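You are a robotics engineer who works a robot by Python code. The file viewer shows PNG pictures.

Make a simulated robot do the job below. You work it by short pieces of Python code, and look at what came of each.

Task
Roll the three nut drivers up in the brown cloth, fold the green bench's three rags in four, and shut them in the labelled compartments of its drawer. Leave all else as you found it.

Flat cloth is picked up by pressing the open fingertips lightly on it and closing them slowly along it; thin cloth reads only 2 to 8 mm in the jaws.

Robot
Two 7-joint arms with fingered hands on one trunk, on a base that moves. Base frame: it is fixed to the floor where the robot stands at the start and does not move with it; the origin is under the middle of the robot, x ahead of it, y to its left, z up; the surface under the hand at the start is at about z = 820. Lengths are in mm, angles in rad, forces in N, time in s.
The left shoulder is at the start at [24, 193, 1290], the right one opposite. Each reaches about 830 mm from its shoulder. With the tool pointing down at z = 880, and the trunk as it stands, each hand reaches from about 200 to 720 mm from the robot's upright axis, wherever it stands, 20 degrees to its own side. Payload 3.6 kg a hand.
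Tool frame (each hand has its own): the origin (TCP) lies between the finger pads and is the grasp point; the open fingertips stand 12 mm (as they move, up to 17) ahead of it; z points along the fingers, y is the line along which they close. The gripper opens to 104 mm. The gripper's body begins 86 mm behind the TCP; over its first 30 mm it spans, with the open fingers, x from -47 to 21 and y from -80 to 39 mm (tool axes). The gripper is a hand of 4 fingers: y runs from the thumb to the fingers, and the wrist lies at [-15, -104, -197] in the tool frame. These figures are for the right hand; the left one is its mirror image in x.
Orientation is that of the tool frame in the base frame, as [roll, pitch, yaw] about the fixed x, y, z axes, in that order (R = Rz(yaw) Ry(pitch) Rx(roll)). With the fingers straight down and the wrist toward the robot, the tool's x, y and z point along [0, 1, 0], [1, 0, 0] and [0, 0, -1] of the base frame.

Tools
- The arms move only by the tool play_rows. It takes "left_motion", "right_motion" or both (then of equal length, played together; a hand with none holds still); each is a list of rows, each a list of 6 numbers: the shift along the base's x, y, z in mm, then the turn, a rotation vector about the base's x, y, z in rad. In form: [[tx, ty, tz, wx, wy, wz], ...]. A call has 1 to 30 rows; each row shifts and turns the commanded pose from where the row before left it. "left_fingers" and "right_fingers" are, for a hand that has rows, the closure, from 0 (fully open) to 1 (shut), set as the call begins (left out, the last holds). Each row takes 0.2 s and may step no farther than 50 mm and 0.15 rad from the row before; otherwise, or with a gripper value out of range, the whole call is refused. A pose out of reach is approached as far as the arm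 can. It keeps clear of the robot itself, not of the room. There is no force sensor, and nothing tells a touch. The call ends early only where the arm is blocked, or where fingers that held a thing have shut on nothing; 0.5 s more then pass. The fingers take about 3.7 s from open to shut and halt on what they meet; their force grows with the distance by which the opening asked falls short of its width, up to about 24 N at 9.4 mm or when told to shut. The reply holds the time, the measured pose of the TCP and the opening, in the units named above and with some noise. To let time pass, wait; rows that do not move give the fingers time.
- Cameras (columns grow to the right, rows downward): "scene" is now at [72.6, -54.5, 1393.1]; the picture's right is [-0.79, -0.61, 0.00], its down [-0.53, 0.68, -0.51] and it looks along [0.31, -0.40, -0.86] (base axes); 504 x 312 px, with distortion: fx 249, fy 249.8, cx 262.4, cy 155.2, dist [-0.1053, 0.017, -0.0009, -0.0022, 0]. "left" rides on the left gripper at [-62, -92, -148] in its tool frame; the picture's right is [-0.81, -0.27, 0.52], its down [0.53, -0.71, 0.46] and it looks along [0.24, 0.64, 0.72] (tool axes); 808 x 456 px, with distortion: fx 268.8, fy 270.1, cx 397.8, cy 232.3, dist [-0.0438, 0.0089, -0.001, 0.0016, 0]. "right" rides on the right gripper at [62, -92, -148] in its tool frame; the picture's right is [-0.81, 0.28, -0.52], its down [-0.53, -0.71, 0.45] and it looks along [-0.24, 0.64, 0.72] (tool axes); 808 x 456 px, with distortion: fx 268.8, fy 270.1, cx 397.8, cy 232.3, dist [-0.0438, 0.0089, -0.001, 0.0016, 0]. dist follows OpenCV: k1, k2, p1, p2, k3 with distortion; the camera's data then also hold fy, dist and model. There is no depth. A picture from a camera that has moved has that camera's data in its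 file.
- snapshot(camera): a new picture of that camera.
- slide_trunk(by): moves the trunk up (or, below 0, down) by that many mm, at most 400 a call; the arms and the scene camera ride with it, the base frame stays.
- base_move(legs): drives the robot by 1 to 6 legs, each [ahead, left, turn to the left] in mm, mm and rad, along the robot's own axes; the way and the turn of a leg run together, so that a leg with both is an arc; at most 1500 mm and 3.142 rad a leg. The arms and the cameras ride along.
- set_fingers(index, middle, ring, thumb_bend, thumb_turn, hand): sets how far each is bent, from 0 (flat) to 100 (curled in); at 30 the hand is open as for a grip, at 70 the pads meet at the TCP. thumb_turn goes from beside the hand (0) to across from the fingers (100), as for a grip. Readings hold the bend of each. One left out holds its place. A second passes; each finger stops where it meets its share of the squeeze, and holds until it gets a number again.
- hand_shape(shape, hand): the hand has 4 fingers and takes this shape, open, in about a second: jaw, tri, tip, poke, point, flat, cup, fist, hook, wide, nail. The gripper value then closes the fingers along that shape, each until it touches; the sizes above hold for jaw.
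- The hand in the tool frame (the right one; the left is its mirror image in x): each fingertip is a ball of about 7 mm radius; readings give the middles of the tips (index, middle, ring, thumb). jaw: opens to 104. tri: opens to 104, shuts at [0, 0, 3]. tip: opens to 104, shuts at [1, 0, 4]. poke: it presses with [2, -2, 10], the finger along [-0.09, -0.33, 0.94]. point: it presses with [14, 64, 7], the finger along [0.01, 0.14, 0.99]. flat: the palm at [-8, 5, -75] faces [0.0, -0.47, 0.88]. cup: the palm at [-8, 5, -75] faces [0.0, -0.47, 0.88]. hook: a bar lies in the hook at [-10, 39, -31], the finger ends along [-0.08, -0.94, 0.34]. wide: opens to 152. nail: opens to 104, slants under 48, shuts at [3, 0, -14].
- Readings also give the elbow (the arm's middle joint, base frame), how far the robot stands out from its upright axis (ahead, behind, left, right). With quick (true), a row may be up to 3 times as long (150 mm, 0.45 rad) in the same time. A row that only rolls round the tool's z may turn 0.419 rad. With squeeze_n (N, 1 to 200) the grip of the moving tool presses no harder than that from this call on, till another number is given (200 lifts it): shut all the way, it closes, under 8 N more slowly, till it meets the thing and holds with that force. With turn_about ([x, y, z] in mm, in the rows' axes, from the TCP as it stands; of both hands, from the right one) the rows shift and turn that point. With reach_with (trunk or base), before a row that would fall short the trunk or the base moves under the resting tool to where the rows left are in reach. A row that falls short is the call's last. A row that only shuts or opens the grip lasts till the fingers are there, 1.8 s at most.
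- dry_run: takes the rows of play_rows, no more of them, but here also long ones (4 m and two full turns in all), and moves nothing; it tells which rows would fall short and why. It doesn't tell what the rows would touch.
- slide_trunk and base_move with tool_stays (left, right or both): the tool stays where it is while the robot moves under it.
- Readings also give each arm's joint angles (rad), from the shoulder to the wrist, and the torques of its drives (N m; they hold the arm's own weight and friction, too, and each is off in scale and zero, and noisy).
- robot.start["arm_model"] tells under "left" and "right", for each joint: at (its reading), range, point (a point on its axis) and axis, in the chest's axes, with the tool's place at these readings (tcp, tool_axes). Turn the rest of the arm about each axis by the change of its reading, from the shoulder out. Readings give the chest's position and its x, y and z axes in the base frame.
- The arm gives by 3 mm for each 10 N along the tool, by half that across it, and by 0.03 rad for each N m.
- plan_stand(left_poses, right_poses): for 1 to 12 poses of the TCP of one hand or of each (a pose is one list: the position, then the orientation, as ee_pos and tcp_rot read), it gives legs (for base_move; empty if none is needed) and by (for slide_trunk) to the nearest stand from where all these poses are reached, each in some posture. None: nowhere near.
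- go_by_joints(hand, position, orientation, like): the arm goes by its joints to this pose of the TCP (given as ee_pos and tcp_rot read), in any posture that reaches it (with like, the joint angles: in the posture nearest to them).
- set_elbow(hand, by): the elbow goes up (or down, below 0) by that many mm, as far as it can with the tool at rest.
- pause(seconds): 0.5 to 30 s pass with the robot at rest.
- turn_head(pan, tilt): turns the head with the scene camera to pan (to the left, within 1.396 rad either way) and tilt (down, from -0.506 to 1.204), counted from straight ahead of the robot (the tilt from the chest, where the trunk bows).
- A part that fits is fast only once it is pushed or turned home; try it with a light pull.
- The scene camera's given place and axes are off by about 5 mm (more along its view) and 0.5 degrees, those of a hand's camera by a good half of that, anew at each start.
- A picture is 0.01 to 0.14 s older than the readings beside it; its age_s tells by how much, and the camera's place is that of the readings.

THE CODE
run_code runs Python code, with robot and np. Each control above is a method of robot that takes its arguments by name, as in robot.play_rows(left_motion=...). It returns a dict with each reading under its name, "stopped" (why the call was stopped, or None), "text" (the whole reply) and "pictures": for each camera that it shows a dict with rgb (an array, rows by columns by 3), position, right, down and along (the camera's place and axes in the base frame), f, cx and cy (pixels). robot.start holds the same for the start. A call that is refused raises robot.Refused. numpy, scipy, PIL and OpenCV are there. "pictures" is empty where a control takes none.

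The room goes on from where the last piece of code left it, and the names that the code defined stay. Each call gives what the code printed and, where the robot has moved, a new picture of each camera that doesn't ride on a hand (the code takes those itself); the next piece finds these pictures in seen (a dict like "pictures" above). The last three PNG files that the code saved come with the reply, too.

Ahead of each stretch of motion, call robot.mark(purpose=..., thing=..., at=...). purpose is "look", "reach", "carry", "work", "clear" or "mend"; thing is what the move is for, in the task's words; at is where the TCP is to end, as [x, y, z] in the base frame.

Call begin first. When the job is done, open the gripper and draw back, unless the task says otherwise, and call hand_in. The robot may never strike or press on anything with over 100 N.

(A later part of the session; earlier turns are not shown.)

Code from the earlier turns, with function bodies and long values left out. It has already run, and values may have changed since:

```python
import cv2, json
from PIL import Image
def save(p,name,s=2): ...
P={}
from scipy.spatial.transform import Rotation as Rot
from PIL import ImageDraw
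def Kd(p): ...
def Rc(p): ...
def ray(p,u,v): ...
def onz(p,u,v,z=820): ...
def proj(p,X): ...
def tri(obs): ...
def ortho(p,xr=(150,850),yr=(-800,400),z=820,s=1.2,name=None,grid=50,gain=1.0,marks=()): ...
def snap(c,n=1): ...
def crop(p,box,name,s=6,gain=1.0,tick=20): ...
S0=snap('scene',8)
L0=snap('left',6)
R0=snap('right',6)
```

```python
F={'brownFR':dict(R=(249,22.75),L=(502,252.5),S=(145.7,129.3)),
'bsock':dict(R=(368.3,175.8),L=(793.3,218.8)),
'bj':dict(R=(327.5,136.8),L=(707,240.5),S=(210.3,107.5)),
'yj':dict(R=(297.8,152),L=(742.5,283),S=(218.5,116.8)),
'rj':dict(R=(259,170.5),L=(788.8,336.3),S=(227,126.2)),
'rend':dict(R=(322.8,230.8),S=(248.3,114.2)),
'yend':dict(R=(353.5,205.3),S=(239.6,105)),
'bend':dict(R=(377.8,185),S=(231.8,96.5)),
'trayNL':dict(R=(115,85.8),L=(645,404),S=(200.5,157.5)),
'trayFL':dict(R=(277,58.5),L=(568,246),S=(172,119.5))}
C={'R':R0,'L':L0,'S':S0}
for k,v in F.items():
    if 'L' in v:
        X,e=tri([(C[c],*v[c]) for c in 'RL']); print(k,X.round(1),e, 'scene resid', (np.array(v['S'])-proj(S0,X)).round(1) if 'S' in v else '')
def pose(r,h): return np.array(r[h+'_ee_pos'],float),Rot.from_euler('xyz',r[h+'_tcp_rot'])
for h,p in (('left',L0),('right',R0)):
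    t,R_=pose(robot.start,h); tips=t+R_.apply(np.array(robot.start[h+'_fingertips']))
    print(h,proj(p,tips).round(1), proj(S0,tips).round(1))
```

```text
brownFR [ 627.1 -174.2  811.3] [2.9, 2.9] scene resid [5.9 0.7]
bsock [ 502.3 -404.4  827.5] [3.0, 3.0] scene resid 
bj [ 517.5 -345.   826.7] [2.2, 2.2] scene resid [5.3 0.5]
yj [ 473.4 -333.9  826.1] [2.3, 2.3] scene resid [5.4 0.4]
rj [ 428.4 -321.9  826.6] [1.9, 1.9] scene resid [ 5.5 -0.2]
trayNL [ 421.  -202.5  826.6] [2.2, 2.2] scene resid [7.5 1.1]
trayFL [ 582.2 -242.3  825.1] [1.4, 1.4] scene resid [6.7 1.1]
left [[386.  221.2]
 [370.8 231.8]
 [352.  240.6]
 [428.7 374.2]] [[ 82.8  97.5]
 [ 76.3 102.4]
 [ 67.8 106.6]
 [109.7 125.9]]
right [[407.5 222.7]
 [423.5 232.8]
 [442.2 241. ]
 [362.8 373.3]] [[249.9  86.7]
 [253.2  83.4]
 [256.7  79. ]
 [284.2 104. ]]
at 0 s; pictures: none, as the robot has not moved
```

```python
from scipy.interpolate import PchipInterpolator
from scipy.spatial.transform import Slerp
R00=Rot.from_matrix(np.array([[0,1,0],[1,0,0],[0,0,-1.]]).T)
def ori(yaw=0,tilt=0,lean=0):
    return Rot.from_euler('z',yaw,degrees=True)*Rot.from_euler('y',tilt,degrees=True)*Rot.from_euler('x',lean,degrees=True)*R00
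CMD={h:pose(robot.start,h) for h in ('left','right')}
LAST=robot.start
def plan(wp,step=35,rstep=0.11,ease=True,nmin=1):
    # wp: {hand:[(pos,rot),...]} same count for each hand
    hs=list(wp); n=len(wp[hs[0]]); pts={h:[CMD[h]]+[(np.array(p,float),r) for p,r in wp[h]] for h in hs}
    steps=step if hasattr(step,'__len__') else [step]*n
    d=[max(1e-3,max(max(np.linalg.norm(pts[h][i+1][0]-pts[h][i][0])/steps[i],(pts[h][i+1][1]*pts[h][i][1].inv()).magnitude()/rstep) for h in hs)) for i in range(n)]
    T=np.r_[0,np.cumsum(d)]; N=max(nmin,int(np.ceil(T[-1]*(1.15 if ease else 1))))
    while True:
        s=np.linspace(0,1,N+1)
        if ease and N>=4:
            w=np.ones(N); w[0]=w[-1]=0.5; s=np.r_[0,np.cumsum(w)]/w.sum()
        t=np.clip(s*T[-1],0,T[-1]); out={}; ok=True
        for h in hs:
            Pp=PchipInterpolator(T,np.array([p for p,_ in pts[h]]))(t)
            Rr=Slerp(T,Rot.concatenate([r for _,r in pts[h]]))(t)
            rows=np.hstack([np.diff(Pp,axis=0),(Rr[1:]*Rr[:-1].inv()).as_rotvec()]); out[h]=rows
            if np.linalg.norm(rows[:,:3],axis=1).max()>49 or np.linalg.norm(rows[:,3:],axis=1).max()>0.147: ok=False
        if ok: return out
        N+=1
def report(r,hs=('left','right')):
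    for h in hs:
        p,R_=pose(r,h); e=(R_*CMD[h][1].inv()).as_rotvec()
        print(h,'pos',p,'err',(p-CMD[h][0]).round(1),'rerr',np.degrees(e).round(1),'w',r[h+'_gripper_width'],'bend',r[h+'_bend'],'elbow',r[h+'_elbow'])
    if r['stopped']: print('STOPPED',r['stopped'])
    extra=[l for l in r['text'].split('\n') if not l.startswith(('left_','right_','clock','trunk travel','robot x','stands out','chest','head pan'))]
    if extra: print(extra)
def dry(wp,**k):
    rows=plan(wp,**k); kw={}
    for h in rows:
        a=rows[h]
        if len(a)>30:
            m=int(np.ceil(len(a)/30)); b=[]
            for i in range(0,len(a),m):
                R_=Rot.identity()
                for x in a[i:i+m]: R_=Rot.from_rotvec(x[3:])*R_
                b.append(np.r_[a[i:i+m,:3].sum(0),R_.as_rotvec()])
            a=np.array(b)
        kw[h+'_motion']=a.tolist()
    r=robot.dry_run(**kw); print('dry',len(a),r['text'][:900]); return r
def play(rows,lf=None,rf=None,quiet=False,**kw):
    global LAST
    N=len(next(iter(rows.values()))); nc=int(np.ceil(N/30)); sz=int(np.ceil(N/nc))
    for i in range(0,N,sz):
        a={h+'_motion':np.array(rows[h][i:i+sz]).tolist() for h in rows}
        if lf is not None: a['left_fingers']=float(lf)
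        if rf is not None: a['right_fingers']=float(rf)
        r=robot.play_rows(**a,**kw); LAST=r
        for h in rows:
            p,R_=CMD[h]
            for x in np.array(rows[h][i:i+sz]): p=p+x[:3]; R_=Rot.from_rotvec(x[3:])*R_
            CMD[h]=(p,R_)
        if r['stopped']: break
    if not quiet or r['stopped']: report(r,list(rows))
    return r
def go(L=None,R=None,lf=None,rf=None,step=35,rstep=0.11,ease=True,nmin=1,quiet=False,**kw):
    wp={}
    if L is not None: wp['left']=L
    if R is not None: wp['right']=R
    return play(plan(wp,step,rstep,ease,nmin),lf,rf,quiet,**kw)
def sync(r=None):
    r=r or LAST
    for h in CMD: CMD[h]=pose(r,h)
def clo(w): return float(np.clip(1-w/104.,0,1))
def tips(h,r=None):
    r=r or LAST; t,R_=pose(r,h); return t+R_.apply(np.array(r[h+'_fingertips']))
ax=np.array([0.235,0.972,0]); g=np.array([428.4,-321.9,0])+42*ax
wp={'left':[((480,60,1020),ori(-10)),((400,250,960),ori(-25))],'right':[((400,-375,895),ori(-6)),((g[0],g[1],880),ori(-13.5))]}
dry(wp)
```

```text
dry 13 every row is in reach
left fingertips at the last pose, as now bent (base frame): [[450.0, 220.0, 957.0], [458.0, 235.0, 956.0], [466.0, 250.0, 960.0], [347.0, 275.0, 958.0]]
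right fingertips at the last pose, as now bent (base frame): [[496.0, -289.0, 877.0], [493.0, -305.0, 876.0], [489.0, -322.0, 880.0], [381.0, -267.0, 878.0]]
at 0 s; pictures: scene
```

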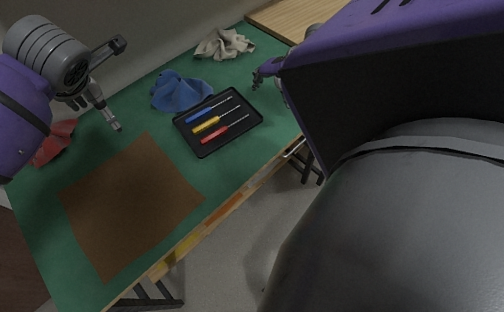

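```python
robot.mark(purpose='reach',thing='red nut driver',at=[float(g[0]),float(g[1]),880])
r=go(L=wp['left'],R=wp['right'],rf=clo(37))
robot.mark(purpose='look',thing='brown cloth and nut drivers',at=[float(g[0]),float(g[1]),880])
r=robot.turn_head(pan=-0.2,tilt=1.0); LAST=r; print(r['text'])
S1=snap('scene',6); L1=snap('left',4); R1=snap('right',4); ST1=r
save(S1,'scene.png',3); save(L1,'left.png'); save(R1,'right.png')
```

```text
left pos [400.1 250.4 959.6] err [ 0.1  0.4 -0.4] rerr [-0.2 -0.3  0.1] w 103.6 bend [30.0, 30.0, 30.0, 30.0, 97.0] elbow [107.0, 492.0, 1248.0]
right pos [ 438.4 -280.9  879.6] err [ 0.1  0.2 -0.4] rerr [ 0.1 -0.  -0.1] w 36.4 bend [56.0, 56.0, 56.0, 56.0, 100.0] elbow [76.0, -403.0, 1064.0]
["left joints allow a turn about the tool's z of: [0.175, -5.934]", "right joints allow a turn about the tool's z of: [3.491, -3.665]"]
clock: 4.6
left_ee_pos: [400.3, 250.2, 959.9]
left_tcp_rot: [3.136, -0.002, 1.138]
left_gripper_width: 103.6
left_shape: jaw
left_bend: [30.0, 30.0, 30.0, 30.0, 97.0]
left_fingertips: [[-6.0, 57.9, 2.5], [10.4, 58.6, 3.5], [28.4, 59.8, 0.7], [0.4, -59.1, 1.6]]
left_joint angles: [1.312, 1.363, -1.52, 2.154, -2.272, 0.703, -2.52]
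left_joint torques: [7.82, 3.02, 7.25, 1.68, 0.11, -0.5, -0.14]
left_elbow: [107.0, 492.0, 1248.0]
right_ee_pos: [438.4, -281.1, 879.7]
right_tcp_rot: [3.14, -0.002, 1.333]
right_gripper_width: 36.4
right_shape: jaw
right_bend: [56.0, 56.0, 56.0, 56.0, 100.0]
right_fingertips: [[6.4, 26.9, 3.6], [-10.9, 24.9, 4.1], [-26.6, 25.9, -0.2], [-0.3, -28.0, 3.7]]
right_joint angles: [0.332, 0.777, -0.386, 1.958, 0.297, -1.232, 0.836]
right_joint torques: [6.97, 8.54, 3.96, 4.56, -0.45, 0.61, -0.11]
right_elbow: [76.0, -404.0, 1064.0]
trunk travel left (down, up): [-512.0, 25.0]
robot x, y, heading: [2.3, -1.3, -0.0]
stands out: [500.0, 260.0, 560.0, 480.0]
chest position: [4.7, 0.0, 1294.4]
chest axes: [[0.9751, 0.0, -0.2218], [0.0, 1.0, 0.0], [0.2218, 0.0, 0.9751]]
head pan, tilt: [-0.201, 1.0]
at 5 s; pictures: scene, scene.png, left.png, right.png
```

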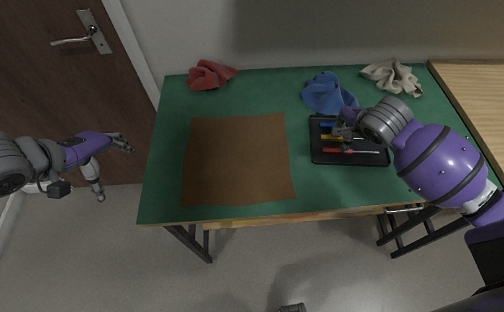

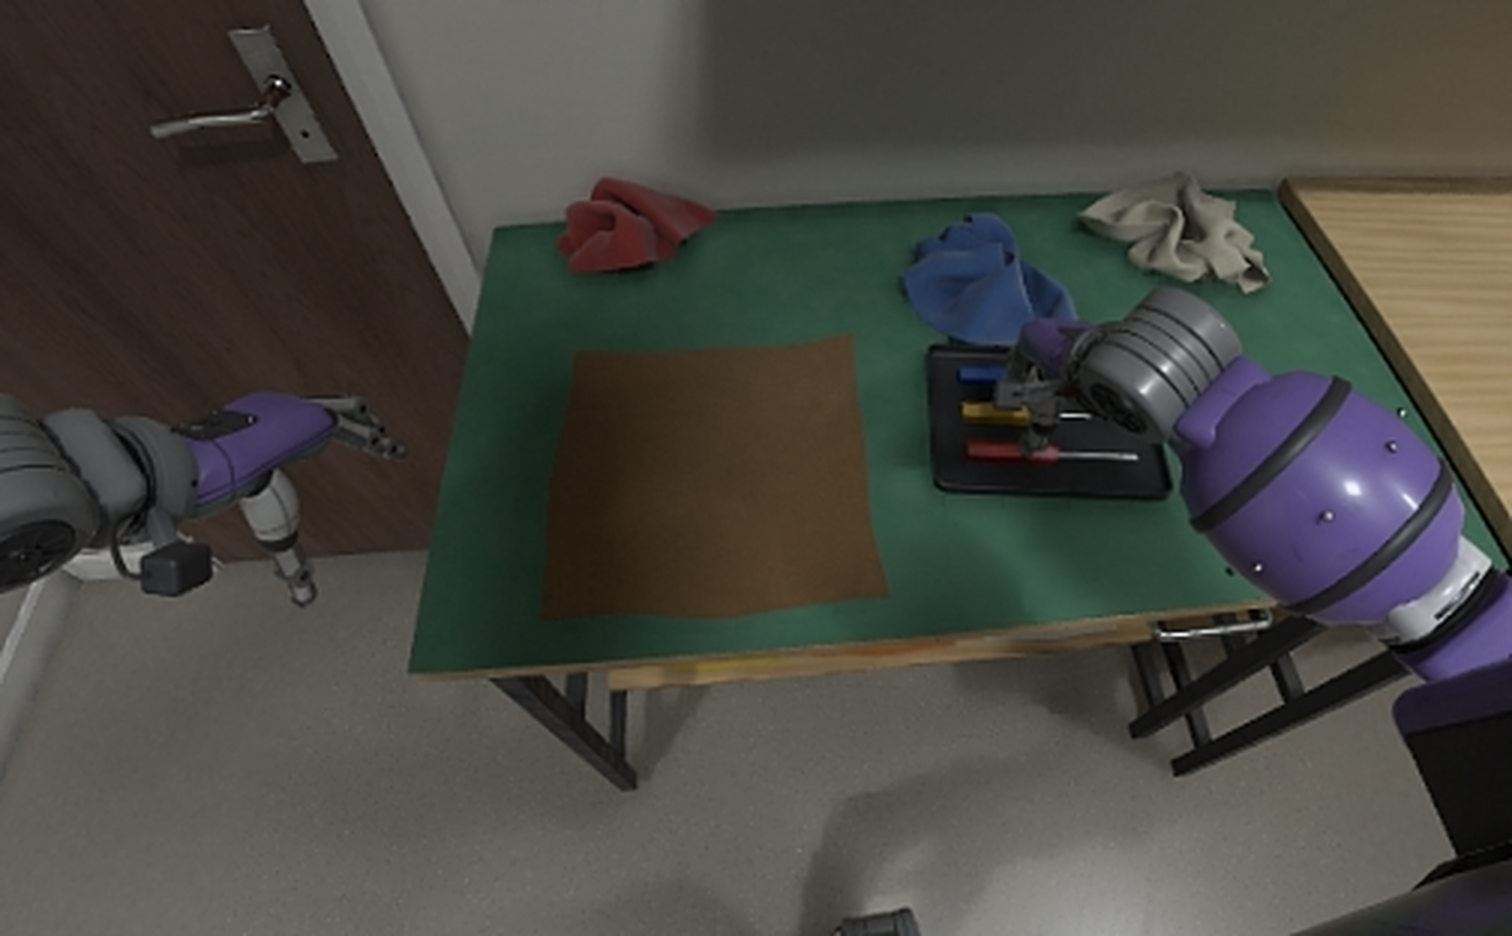

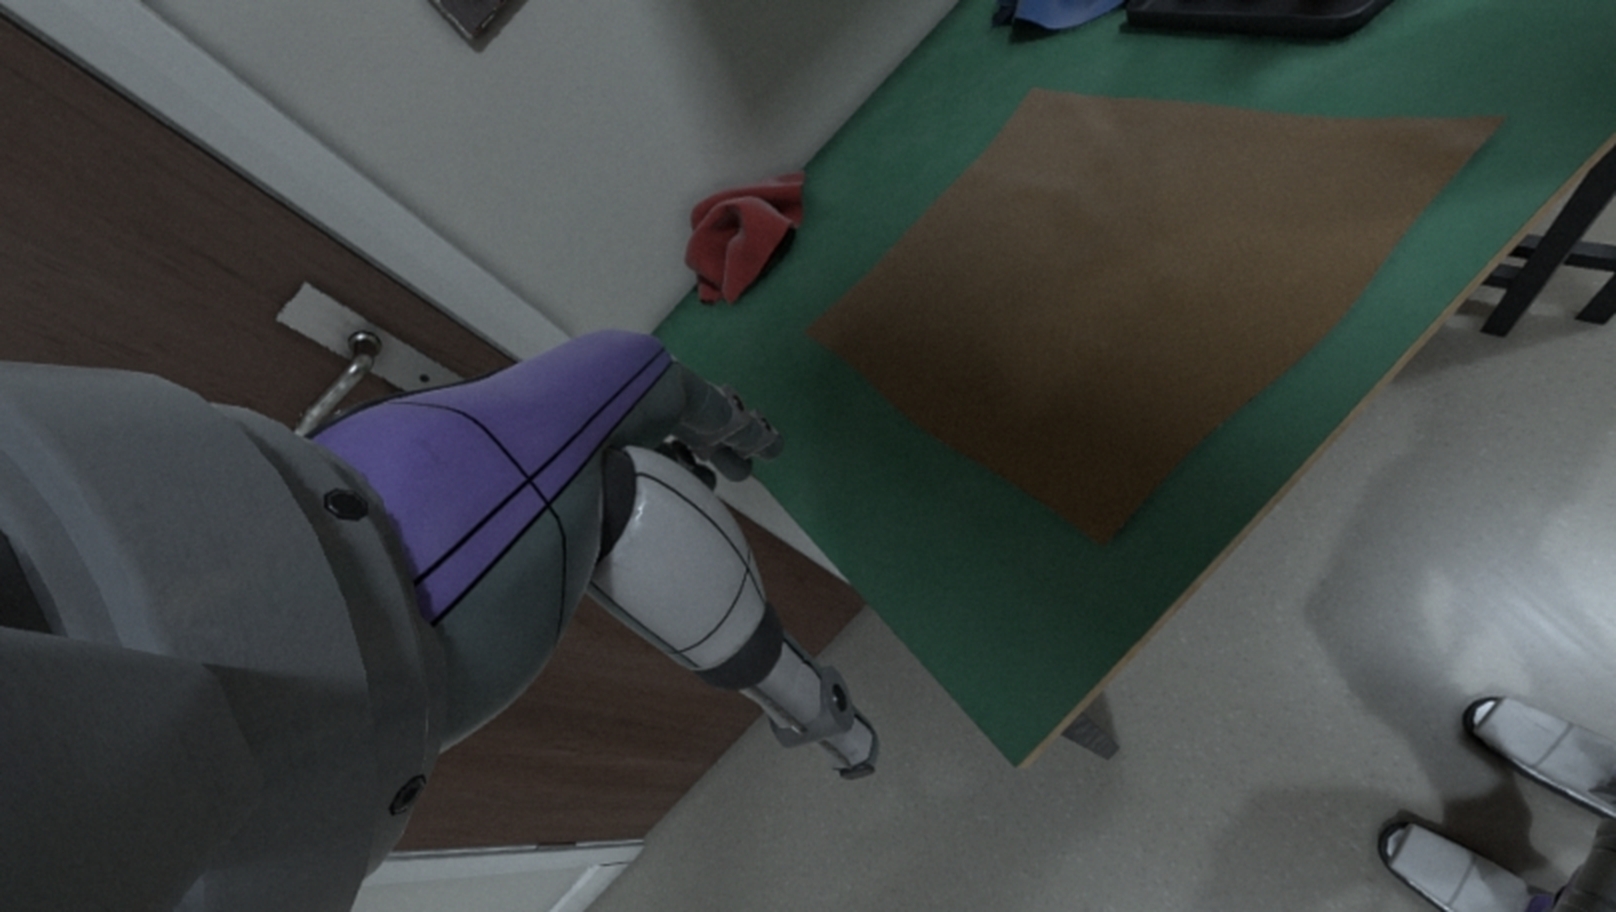

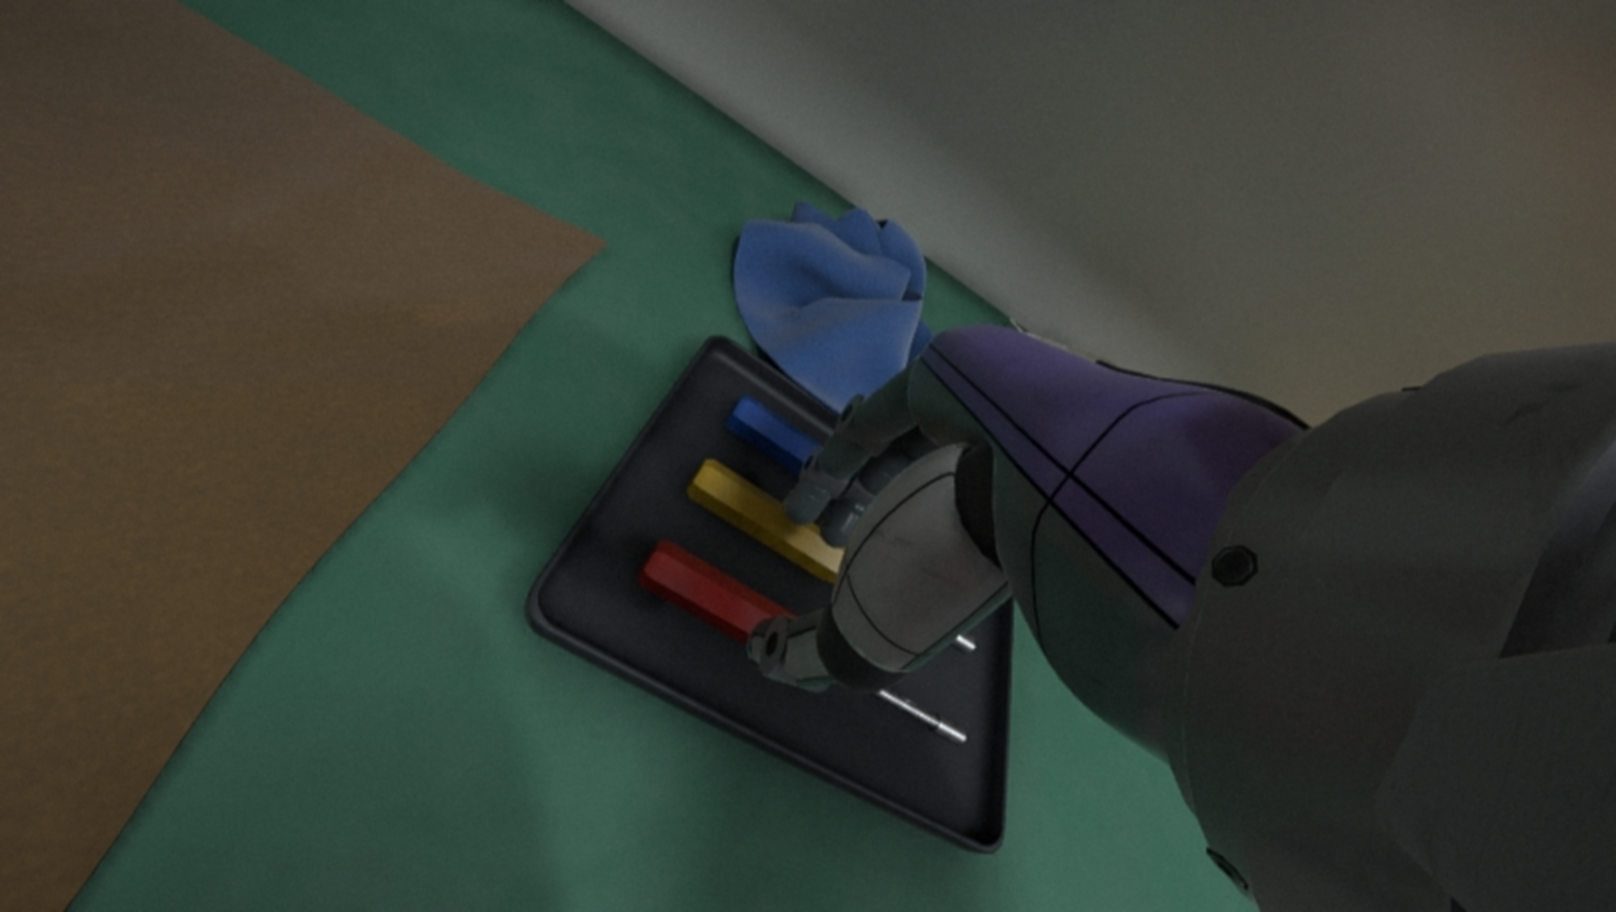

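```python
def patches(items,name,half=12,s=10,cols=6,gain=1.5):
    # items: (label,p,u,v)
    n=len(items); rows=int(np.ceil(n/cols)); W=(2*half+1)*s
    I=Image.new('RGB',(cols*W,rows*W)); D=ImageDraw.Draw(I,'RGBA')
    for i,(lab,p,u,v) in enumerate(items):
        M=np.array([[1/s,0,u-(W-1)/2/s],[0,1/s,v-(W-1)/2/s]])
        im=cv2.warpAffine(p['rgb'],M,(W,W),flags=cv2.INTER_CUBIC|cv2.WARP_INVERSE_MAP)
        im=(255*(im/255.)**(1/gain)).astype(np.uint8)
        x,y=(i%cols)*W,(i//cols)*W; I.paste(Image.fromarray(im),(x,y)); c=W/2
        for a,b in (((-25,0),(-6,0)),((6,0),(25,0)),((0,-25),(0,-6)),((0,6),(0,25))): D.line([(x+c+a[0],y+c+a[1]),(x+c+b[0],y+c+b[1])],fill=(255,255,0,200))
        D.text((x+3,y+3),'%s %.1f %.1f'%(lab,u,v),fill=(255,255,255,255)); D.rectangle([x,y,x+W-1,y+W-1],outline=(0,0,0,255))
    I.save(name)
V={'S0':S0,'L0':L0,'R0':R0,'S1':S1,'L1':L1,'R1':R1}
F={'bFR':dict(R0=(249,22.75),L0=(502,252.5),S0=(145.7,129.3),S1=(284,111),L1=(516,44),R1=(303,121)),
'bFL':dict(S0=(56.5,193),S1=(191.7,116.7),L1=(402.5,165.5)),
'bNL':dict(S0=(103.8,284.6),S1=(180.2,206.3),L1=(554.5,272.5)),
'bNR':dict(S0=(205.3,198),S1=(296,198.6),L1=(752.5,58.5)),
'tNL':dict(S1=(136.7,223.7),L1=(508,383)),
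'rend':dict(R0=(322.8,230.8),S0=(248.3,114.2),S1=(378.8,151.8),R1=(482,369)),
'yend':dict(R0=(353.5,205.3),S0=(239.6,105),R1=(487,323)),
'rj':dict(R0=(259,170.5),L0=(788.8,336.3),S0=(227,126.2),S1=(352,151.3)),
'bj':dict(R0=(327.5,136.8),L0=(707,240.5),S0=(210.3,107.5)),
'bsock':dict(R0=(368.3,175.8),L0=(793.3,218.8)),
}
patches([(k+' '+c,V[c],*uv) for k,v in F.items() for c,uv in v.items()],'c1.png',half=10,s=10,cols=7)
crop(R1,(300,180,440,350),'c2.png',7,1.7)
```

```text
at 5 s; pictures: c1.png, c2.png
```

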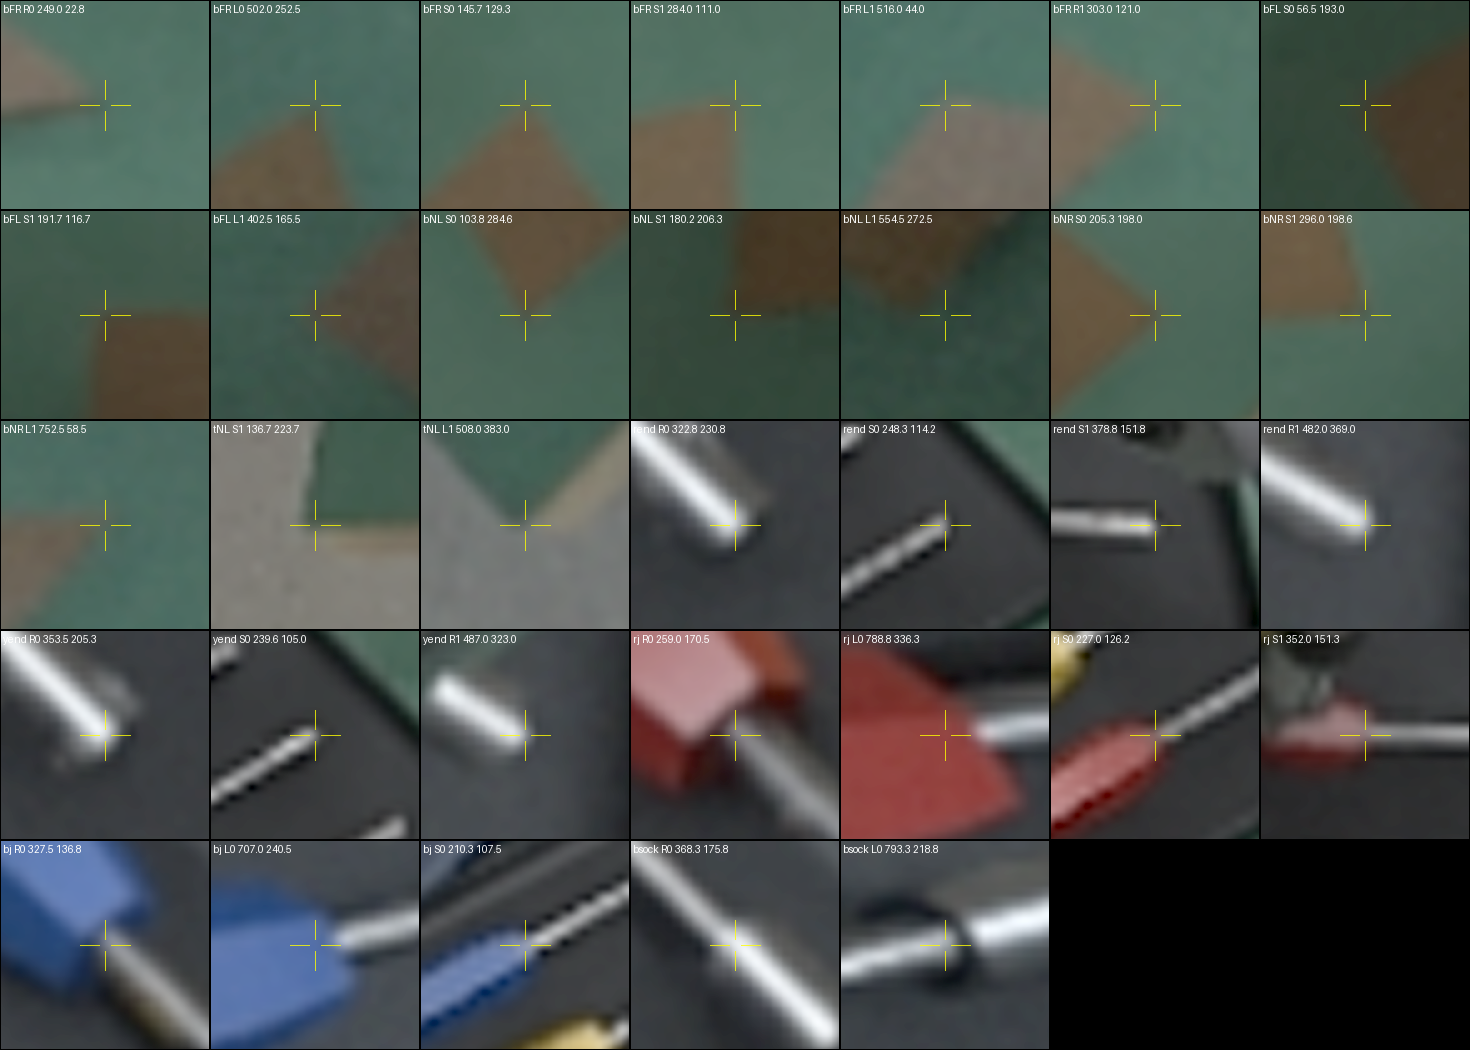

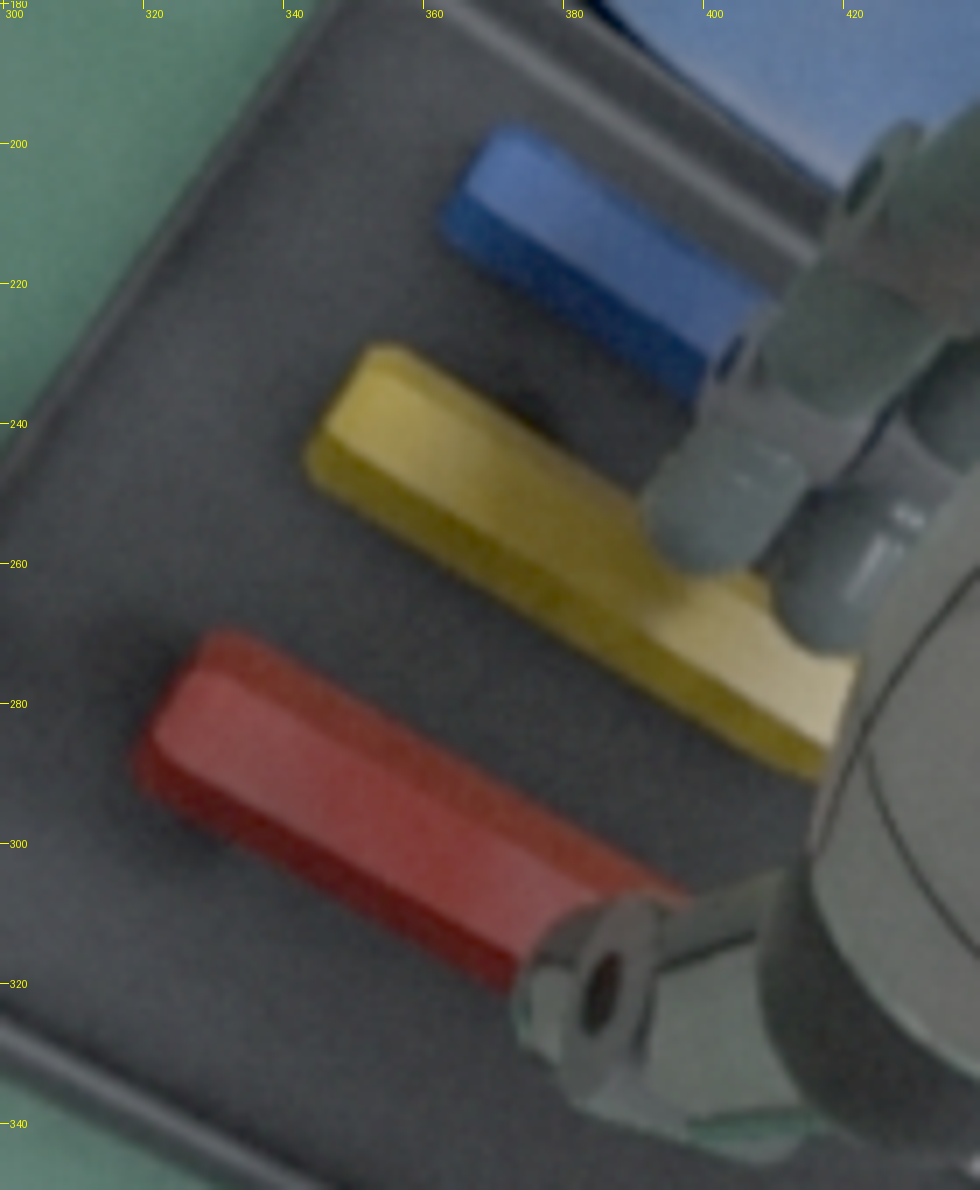

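```python
from scipy.optimize import least_squares
F['bNL']['L1']=(552.3,273); F['tNL']['S1']=(135.5,224); F['bFL']['S1']=(191,116.5); F['bNL']['S1']=(179.8,206.6)
# handle butt top-face corners (near / far)
F['rb1']=dict(R0=(179,98.3),R1=(321,284),L0=(664,363.3)); F['yb1']=dict(R0=(227.3,87.3),R1=(345.3,240.5),L0=(634.5,313)); F['bb1']=dict(R0=(266.5,78.8),R1=(365.8,206),L0=(612.5,271.5))
CAL={k:np.zeros(6) for k in 'SLR'}
def fix(p,k,cal=None):
    c=(cal or CAL)[k]; M=Rc(p); U,_,Vt=np.linalg.svd(M); M=U@Vt
    q=dict(p); q['position']=np.array(p['position'])+M.T@c[:3]; M2=Rot.from_rotvec(c[3:]).as_matrix()@M
    q['right'],q['down'],q['along']=M2; return q
PLANE=['bFR','bFL','bNL','bNR']
def bundle(F,V,verbose=True):
    keys=list(F); X0=np.array([tri([(fix(V[c],c[0]),*uv) for c,uv in F[k].items()])[0] for k in keys])
    def un(x): return {k:x[6*i:6*i+6] for i,k in enumerate('SLR')},x[18],x[19:].reshape(-1,3)
    def res(x):
        cal,zt,X=un(x); r=[]; W={c:fix(V[c],c[0],cal) for c in V}
        for k,Xi in zip(keys,X):
            for c,uv in F[k].items(): r+=list((proj(W[c],Xi)-uv)/(0.6 if c[0]=='S' else 1.0))
            if k in PLANE: r.append((Xi[2]-zt-1.5)/1.0)
            if k[0]=='t': r.append((Xi[2]-zt)/0.3)
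        for k in 'SLR':
            s=1 if k=='S' else 0.6
            r+=list(cal[k][:3]/(np.array([4,4,7])*s))+list(cal[k][3:]/(np.radians(0.5)*s))
        return np.array(r)
    x0=np.r_[np.concatenate([CAL[k] for k in 'SLR']),817,X0.ravel()]
    s=least_squares(res,x0,loss='soft_l1',f_scale=2,x_scale='jac'); cal,zt,X=un(s.x)
    cov=np.linalg.inv(s.jac.T@s.jac); print('ztable',zt.round(1),'+-',np.sqrt(cov[18,18]).round(1))
    for k in 'SLR': print(k,cal[k][:3].round(1),np.degrees(cal[k][3:]).round(2))
    for k,Xi in zip(keys,X):
        if verbose: print(k,Xi.round(1),{c:tuple((proj(fix(V[c],c[0],cal),Xi)-uv).round(1).tolist()) for c,uv in F[k].items()})
    return cal,zt,dict(zip(keys,X))
CAL,ZT,XP=bundle(F,V)
print(proj(fix(R1,'R'),tips('right',ST1)),proj(fix(R0,'R'),tips('right',robot.start)))
```

```text
ztable 819.3 +- 2.8
S [-3.  -1.5 -3.7] [-0.16  0.59  0.07]
L [ 2.8 -1.1 -3.2] [ 0.04 -0.27 -0.05]
R [-1.5  1.  -2.8] [-0.19  0.38 -0.31]
bFR [ 617.2 -177.2  820.6] {'R0': (-0.5, -0.3), 'L0': (0.2, -0.2), 'S0': (0.3, -0.3), 'S1': (0.0, -0.4), 'L1': (-0.2, 0.3), 'R1': (-0.1, 0.2)}
bFL [649.7 110.7 820.9] {'S0': (-0.2, -0.1), 'S1': (0.4, 0.4), 'L1': (-0.4, 0.1)}
bNL [359.4 152.1 820.7] {'S0': (0.1, 0.0), 'S1': (-0.3, 0.1), 'L1': (0.0, -0.3)}
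bNR [ 325.2 -136.1  821.1] {'S0': (0.3, -0.1), 'S1': (-0.0, -0.2), 'L1': (0.1, 0.5)}
tNL [334.2 262.1 819.3] {'S1': (-0.0, 0.1), 'L1': (-0.0, -0.1)}
rend [ 401.8 -393.7  839.5] {'R0': (0.0, -0.2), 'S0': (0.0, -0.4), 'S1': (0.2, 0.3), 'R1': (-0.3, 0.0)}
yend [ 444.6 -405.1  839.9] {'R0': (0.4, -0.5), 'S0': (0.2, -0.4), 'R1': (-0.7, 0.5)}
rj [ 423.4 -322.2  834. ] {'R0': (0.9, -0.1), 'L0': (0.2, 0.5), 'S0': (-0.6, 0.8), 'S1': (-0.2, -0.2)}
bj [ 511.  -344.6  833.8] {'R0': (0.6, -0.1), 'L0': (0.1, 0.2), 'S0': (-0.3, 0.4)}
bsock [ 496.1 -402.7  833.9] {'R0': (-0.2, 0.1), 'L0': (0.0, -0.2)}
rb1 [ 437.7 -238.1  837.8] {'R0': (-0.2, -0.2), 'R1': (0.4, 0.7), 'L0': (-0.5, -0.4)}
yb1 [ 482.  -248.6  836.7] {'R0': (0.1, 0.0), 'R1': (-0.3, -0.2), 'L0': (0.2, -0.0)}
bb1 [ 525.5 -260.4  837.4] {'R0': (-0.0, -0.1), 'R1': (-0.5, 0.2), 'L0': (0.3, -0.5)}
[[400.21321922 249.5510751 ]
 [417.42919844 263.43320525]
 [436.99829181 270.5485966 ]
 [385.24340396 320.48885673]] [[410.85237752 222.34390309]
 [426.71511953 232.25401566]
 [445.26538755 240.30024113]
 [368.52291037 370.08807682]]
at 5 s; pictures: none, as the robot has not moved
```

```python
def sn(c,n=3): return fix(snap(c,n),c[0].upper())
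def hold(h='right',n=1): return {k:np.zeros((n,6)) for k in ([h] if isinstance(h,str) else h)}
ax=np.array([np.sin(np.radians(14.3)),np.cos(np.radians(14.3)),0]); un_=np.array([ax[1],-ax[0],0])
GR={'red':np.array([423.4,-322.2,0])+40*ax,'yellow':np.array([467.2,-333.4,0])+40*ax,'blue':np.array([511,-344.6,0])+40*ax}
g=GR['red']+[0,0,836.5]
robot.mark(purpose='reach',thing='red nut driver',at=g.tolist())
r=go(R=[(g+[0,0,22],ori(-14.3)),(g,ori(-14.3))],rf=clo(30),step=12)
R2=sn('right'); crop(R2,(280,150,520,400),'c1.png',4,1.7)
r=play(hold(),rf=1,squeeze_n=12); print(r['right_fingertips'])
R3=sn('right'); crop(R3,(280,150,520,400),'c2.png',4,1.7)
```

```text
right pos [ 433.4 -283.5  837.2] err [ 0.1 -0.1  0.7] rerr [ 0.1 -0.2  0.3] w 28.3 bend [58.0, 59.0, 58.0, 59.0, 100.0] elbow [65.0, -393.0, 1053.0]
["right joints allow a turn about the tool's z of: [3.316, -3.665]"]
right pos [ 433.3 -283.2  837.1] err [0.  0.2 0.6] rerr [ 0.1 -0.2  0.3] w 13.4 bend [65.0, 66.0, 67.0, 63.0, 100.0] elbow [65.0, -393.0, 1053.0]
["right joints allow a turn about the tool's z of: [3.316, -3.665]"]
[[5.9, 13.8, 4.5], [-11.0, 12.6, 3.2], [-27.5, 10.4, -0.8], [1.6, -16.7, 3.1]]
at 7 s; pictures: scene, c1.png, c2.png
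```

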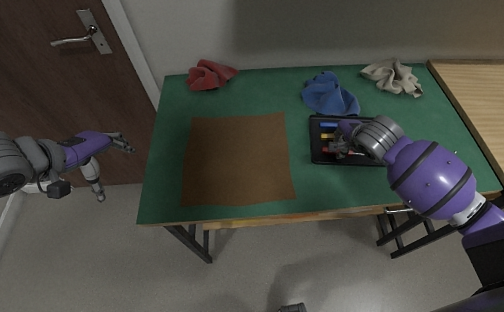

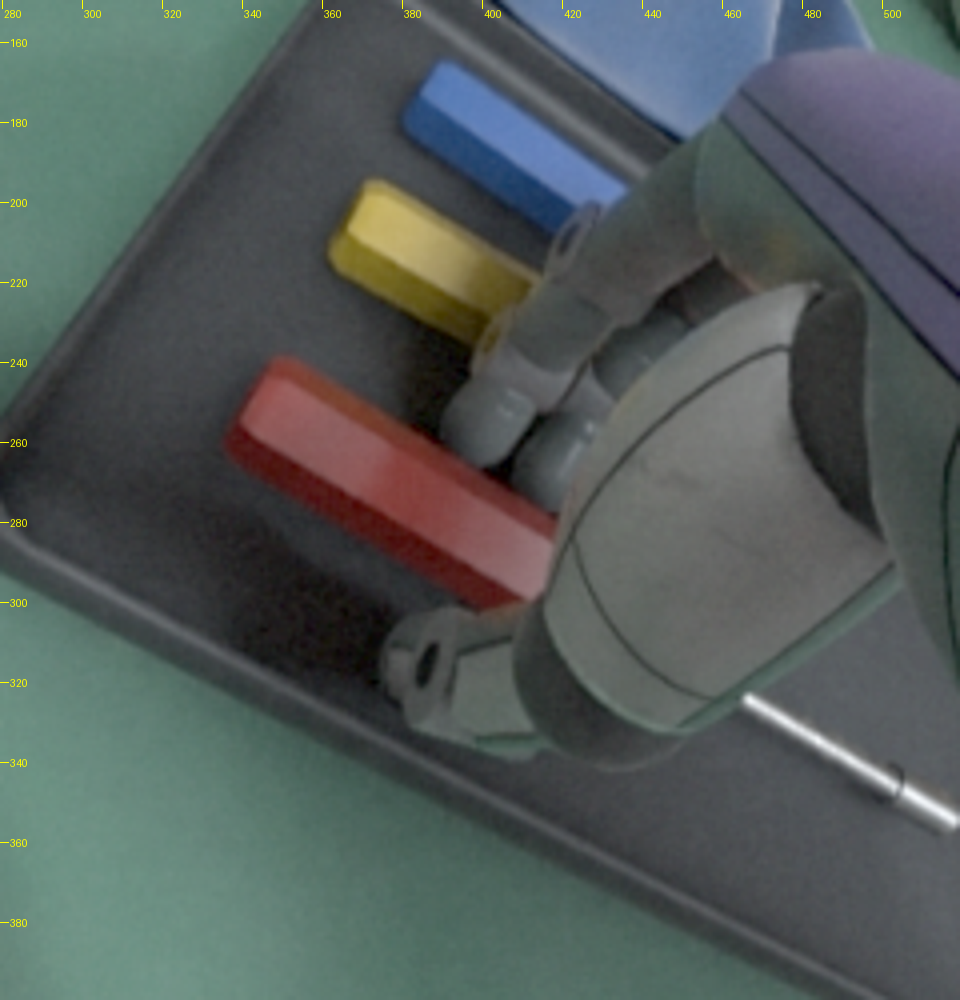

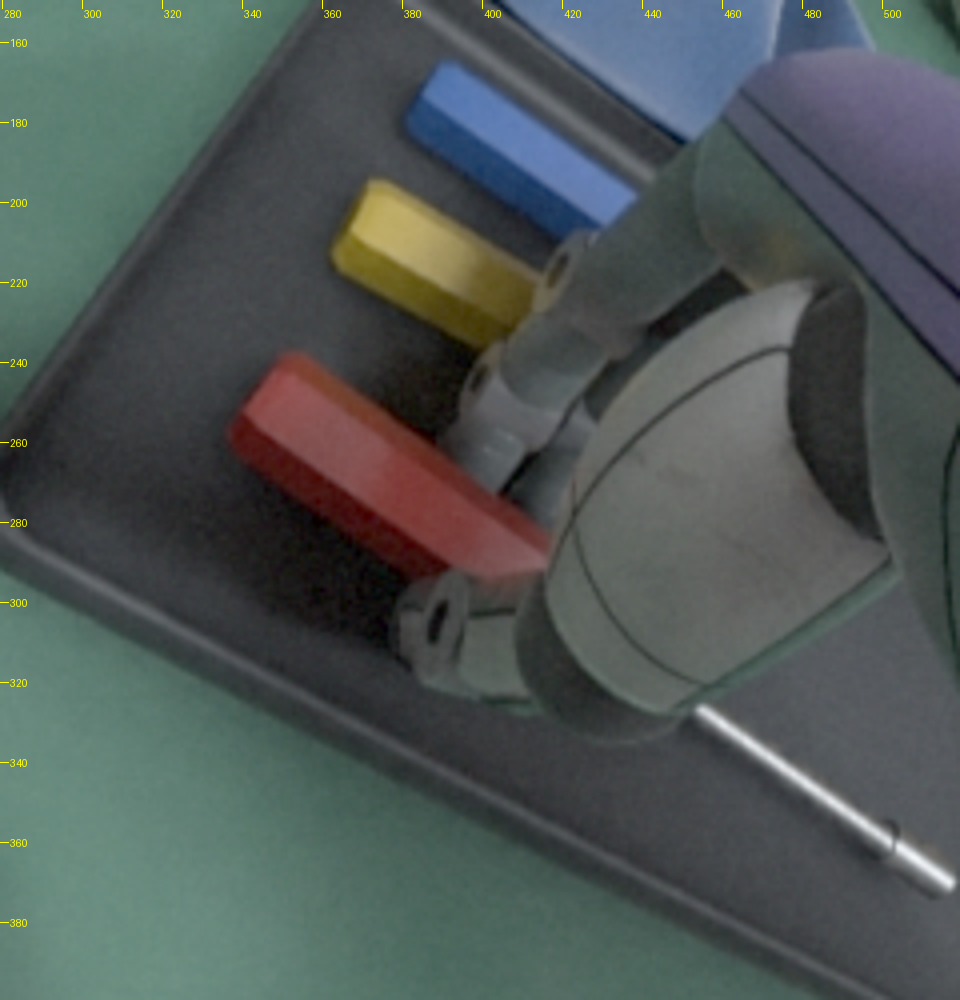

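```python
BC=np.array([487.9,-12.6,0]); BY=-7.3
bu=np.array([np.cos(np.radians(BY)),np.sin(np.radians(BY)),0]); bv=np.array([-bu[1],bu[0],0]); ez=np.array([0,0,1.])
def B(u,v,z): return BC+u*bu+v*bv+z*ez
a=onz(R3,518,370,838); b=onz(R3,454,326,837); print(a,b,np.degrees(np.arctan2(b[0]-a[0],b[1]-a[1])))
t=B(22,32,834.5)
robot.mark(purpose='carry',thing='red nut driver',at=t.tolist())
p0=CMD['right'][0]
r=go(R=[(p0+[0,5,30],ori(-14.3)),(p0+[25,90,55],ori(-11)),(t+[-10,-50,45],ori(-4)),(t+[0,0,15],ori(-2))],step=[18,35,35,20])
R4=sn('right'); L4=sn('left'); save(R4,'right.png'); ortho(L4,(300,700),(-200,200),z=846,s=2,name='c1.png',gain=1.5); ortho(R4,(300,700),(-200,200),z=846,s=2,name='c2.png',gain=1.5)
```

```text
[ 391.04743551 -391.56251135  838.        ] [ 412.62892279 -330.24038573  837.        ] 19.388825458053308
right pos [514.4  16.7 849.3] err [ 0.6  0.4 -0.2] rerr [0.  0.3 0.2] w 11.2 bend [65.0, 65.0, 67.0, 64.0, 100.0] elbow [200.0, -193.0, 1030.0]
["right joints allow a turn about the tool's z of: [1.047, -1.92]"]
at 11 s; pictures: scene, right.png, c1.png, c2.png
```

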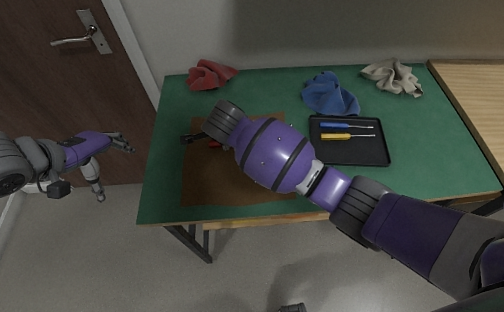

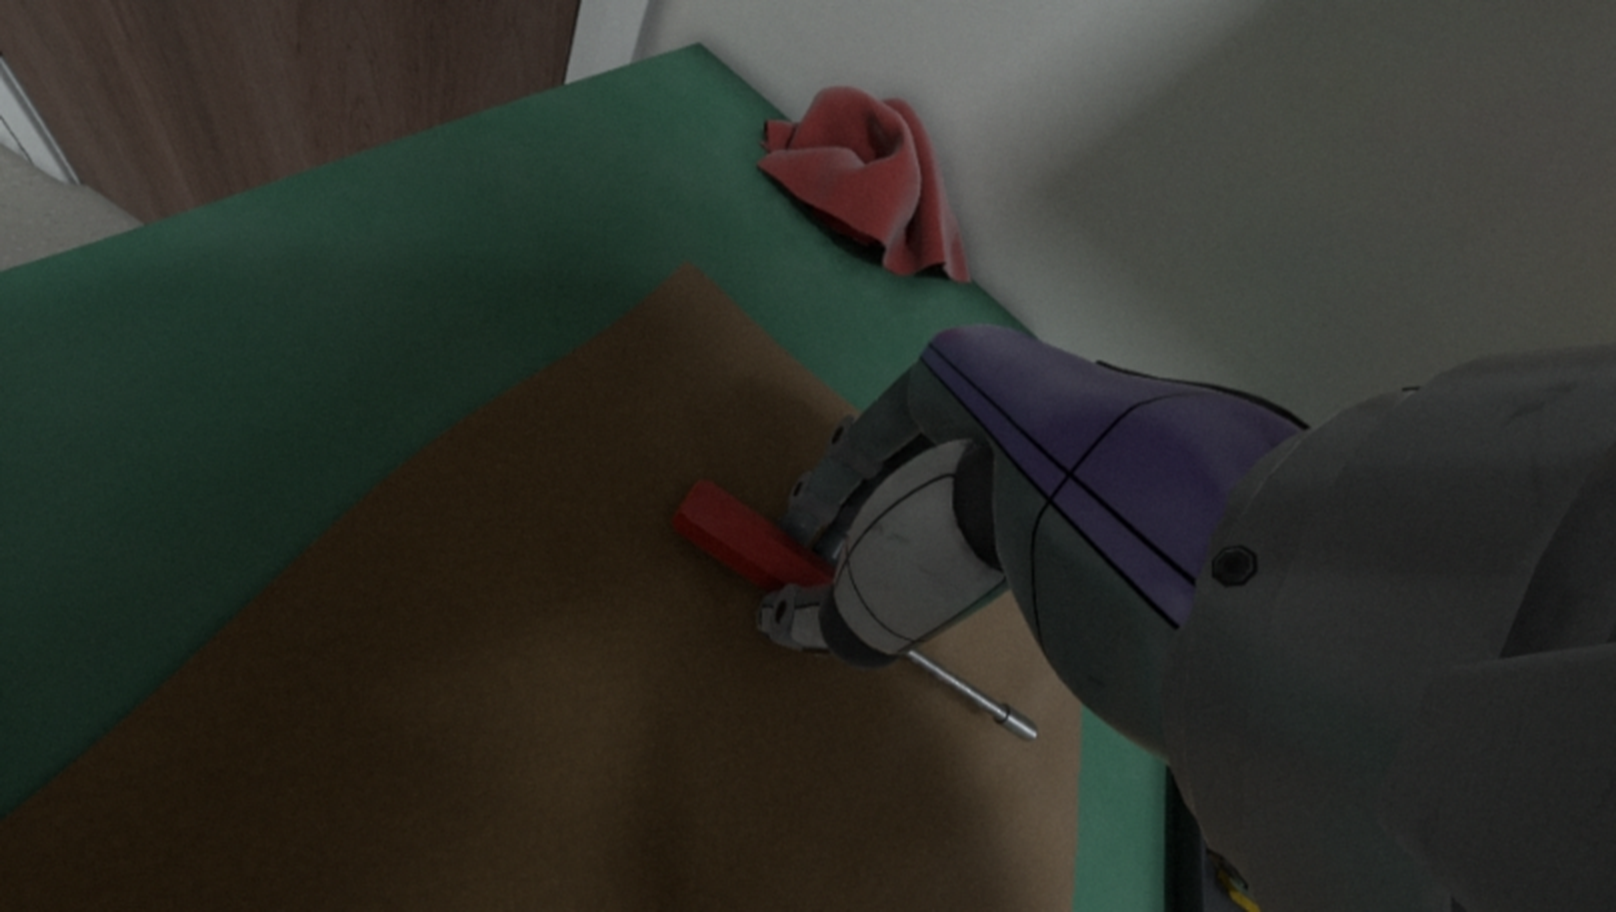

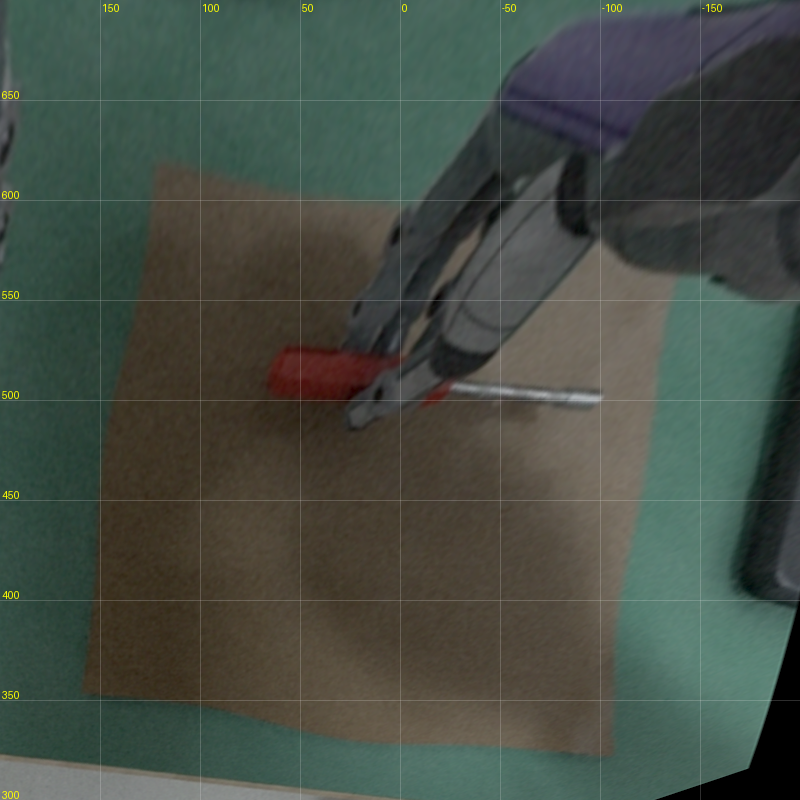

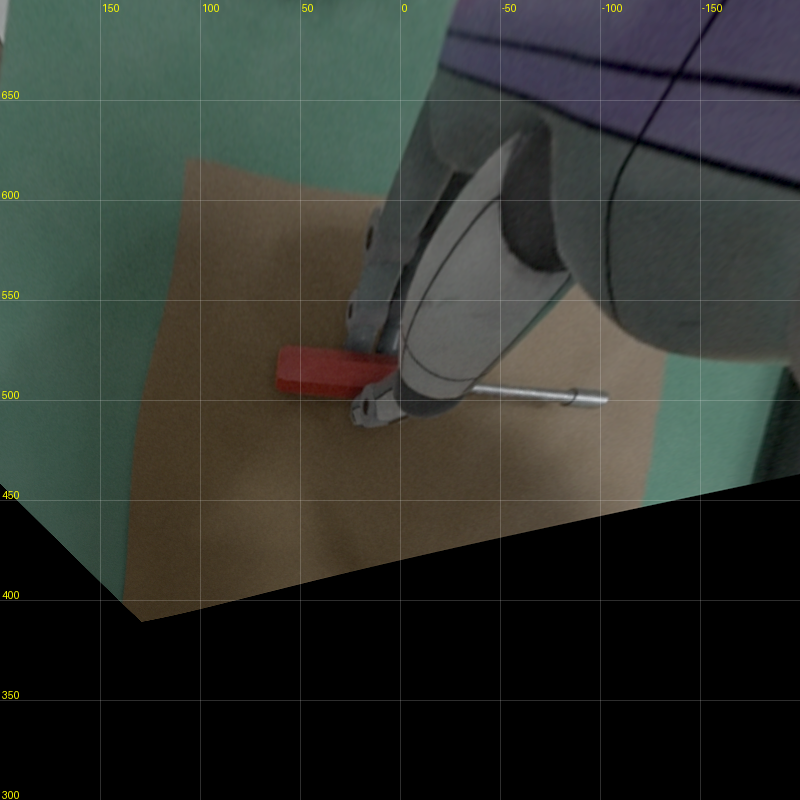

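```python
t=B(22,35,834.5)
r=go(R=[(t,ori(-4))],step=6)
robot.mark(purpose='clear',thing='red nut driver',at=(t+[0,0,35]).tolist())
r=play(hold(),rf=clo(27))
R5=sn('right'); L5=sn('left')
g=GR['yellow']+[0,0,837]
robot.mark(purpose='reach',thing='yellow nut driver',at=g.tolist())
r=go(R=[(t+[0,0,28],ori(-4)),(t+[-10,-70,50],ori(-6)),(g+[5,60,50],ori(-13)),(g+[0,0,24],ori(-14.3))],step=[18,40,40,25],rf=clo(29))
R6=sn('right'); L6=sn('left'); S6=sn('scene')
crop(L6,(420,30,760,260),'c1.png',4,1.5); ortho(L6,(300,700),(-200,200),z=831,s=2,name='c2.png',gain=1.5,marks=[B(22,80,0),B(22,-83,0)])
ortho(R6,(380,580),(-420,-180),z=834,s=3,name='c3.png',gain=1.5,marks=[g,g+40*ax,g-40*ax])
```

```text
right pos [513.8  19.6 834.6] err [-0.4  0.3  0.1] rerr [-0.1 -0.2  0.1] w 11.2 bend [65.0, 65.0, 67.0, 65.0, 100.0] elbow [196.0, -186.0, 1028.0]
["right joints allow a turn about the tool's z of: [1.047, -1.745]"]
right pos [513.8  19.4 834.7] err [-0.4  0.1  0.2] rerr [-0.1 -0.2  0.2] w 26.9 bend [59.0, 60.0, 59.0, 59.0, 100.0] elbow [196.0, -186.0, 1028.0]
["right joints allow a turn about the tool's z of: [1.047, -1.745]"]
right pos [ 477.1 -295.4  861. ] err [ 0.  -0.8  0. ] rerr [ 0.1  0.2 -0. ] w 28.3 bend [59.0, 59.0, 59.0, 58.0, 100.0] elbow [103.0, -388.0, 1059.0]
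["right joints allow a turn about the tool's z of: [2.618, -2.443]"]
at 16 s; pictures: scene, c1.png, c2.png, c3.png
```

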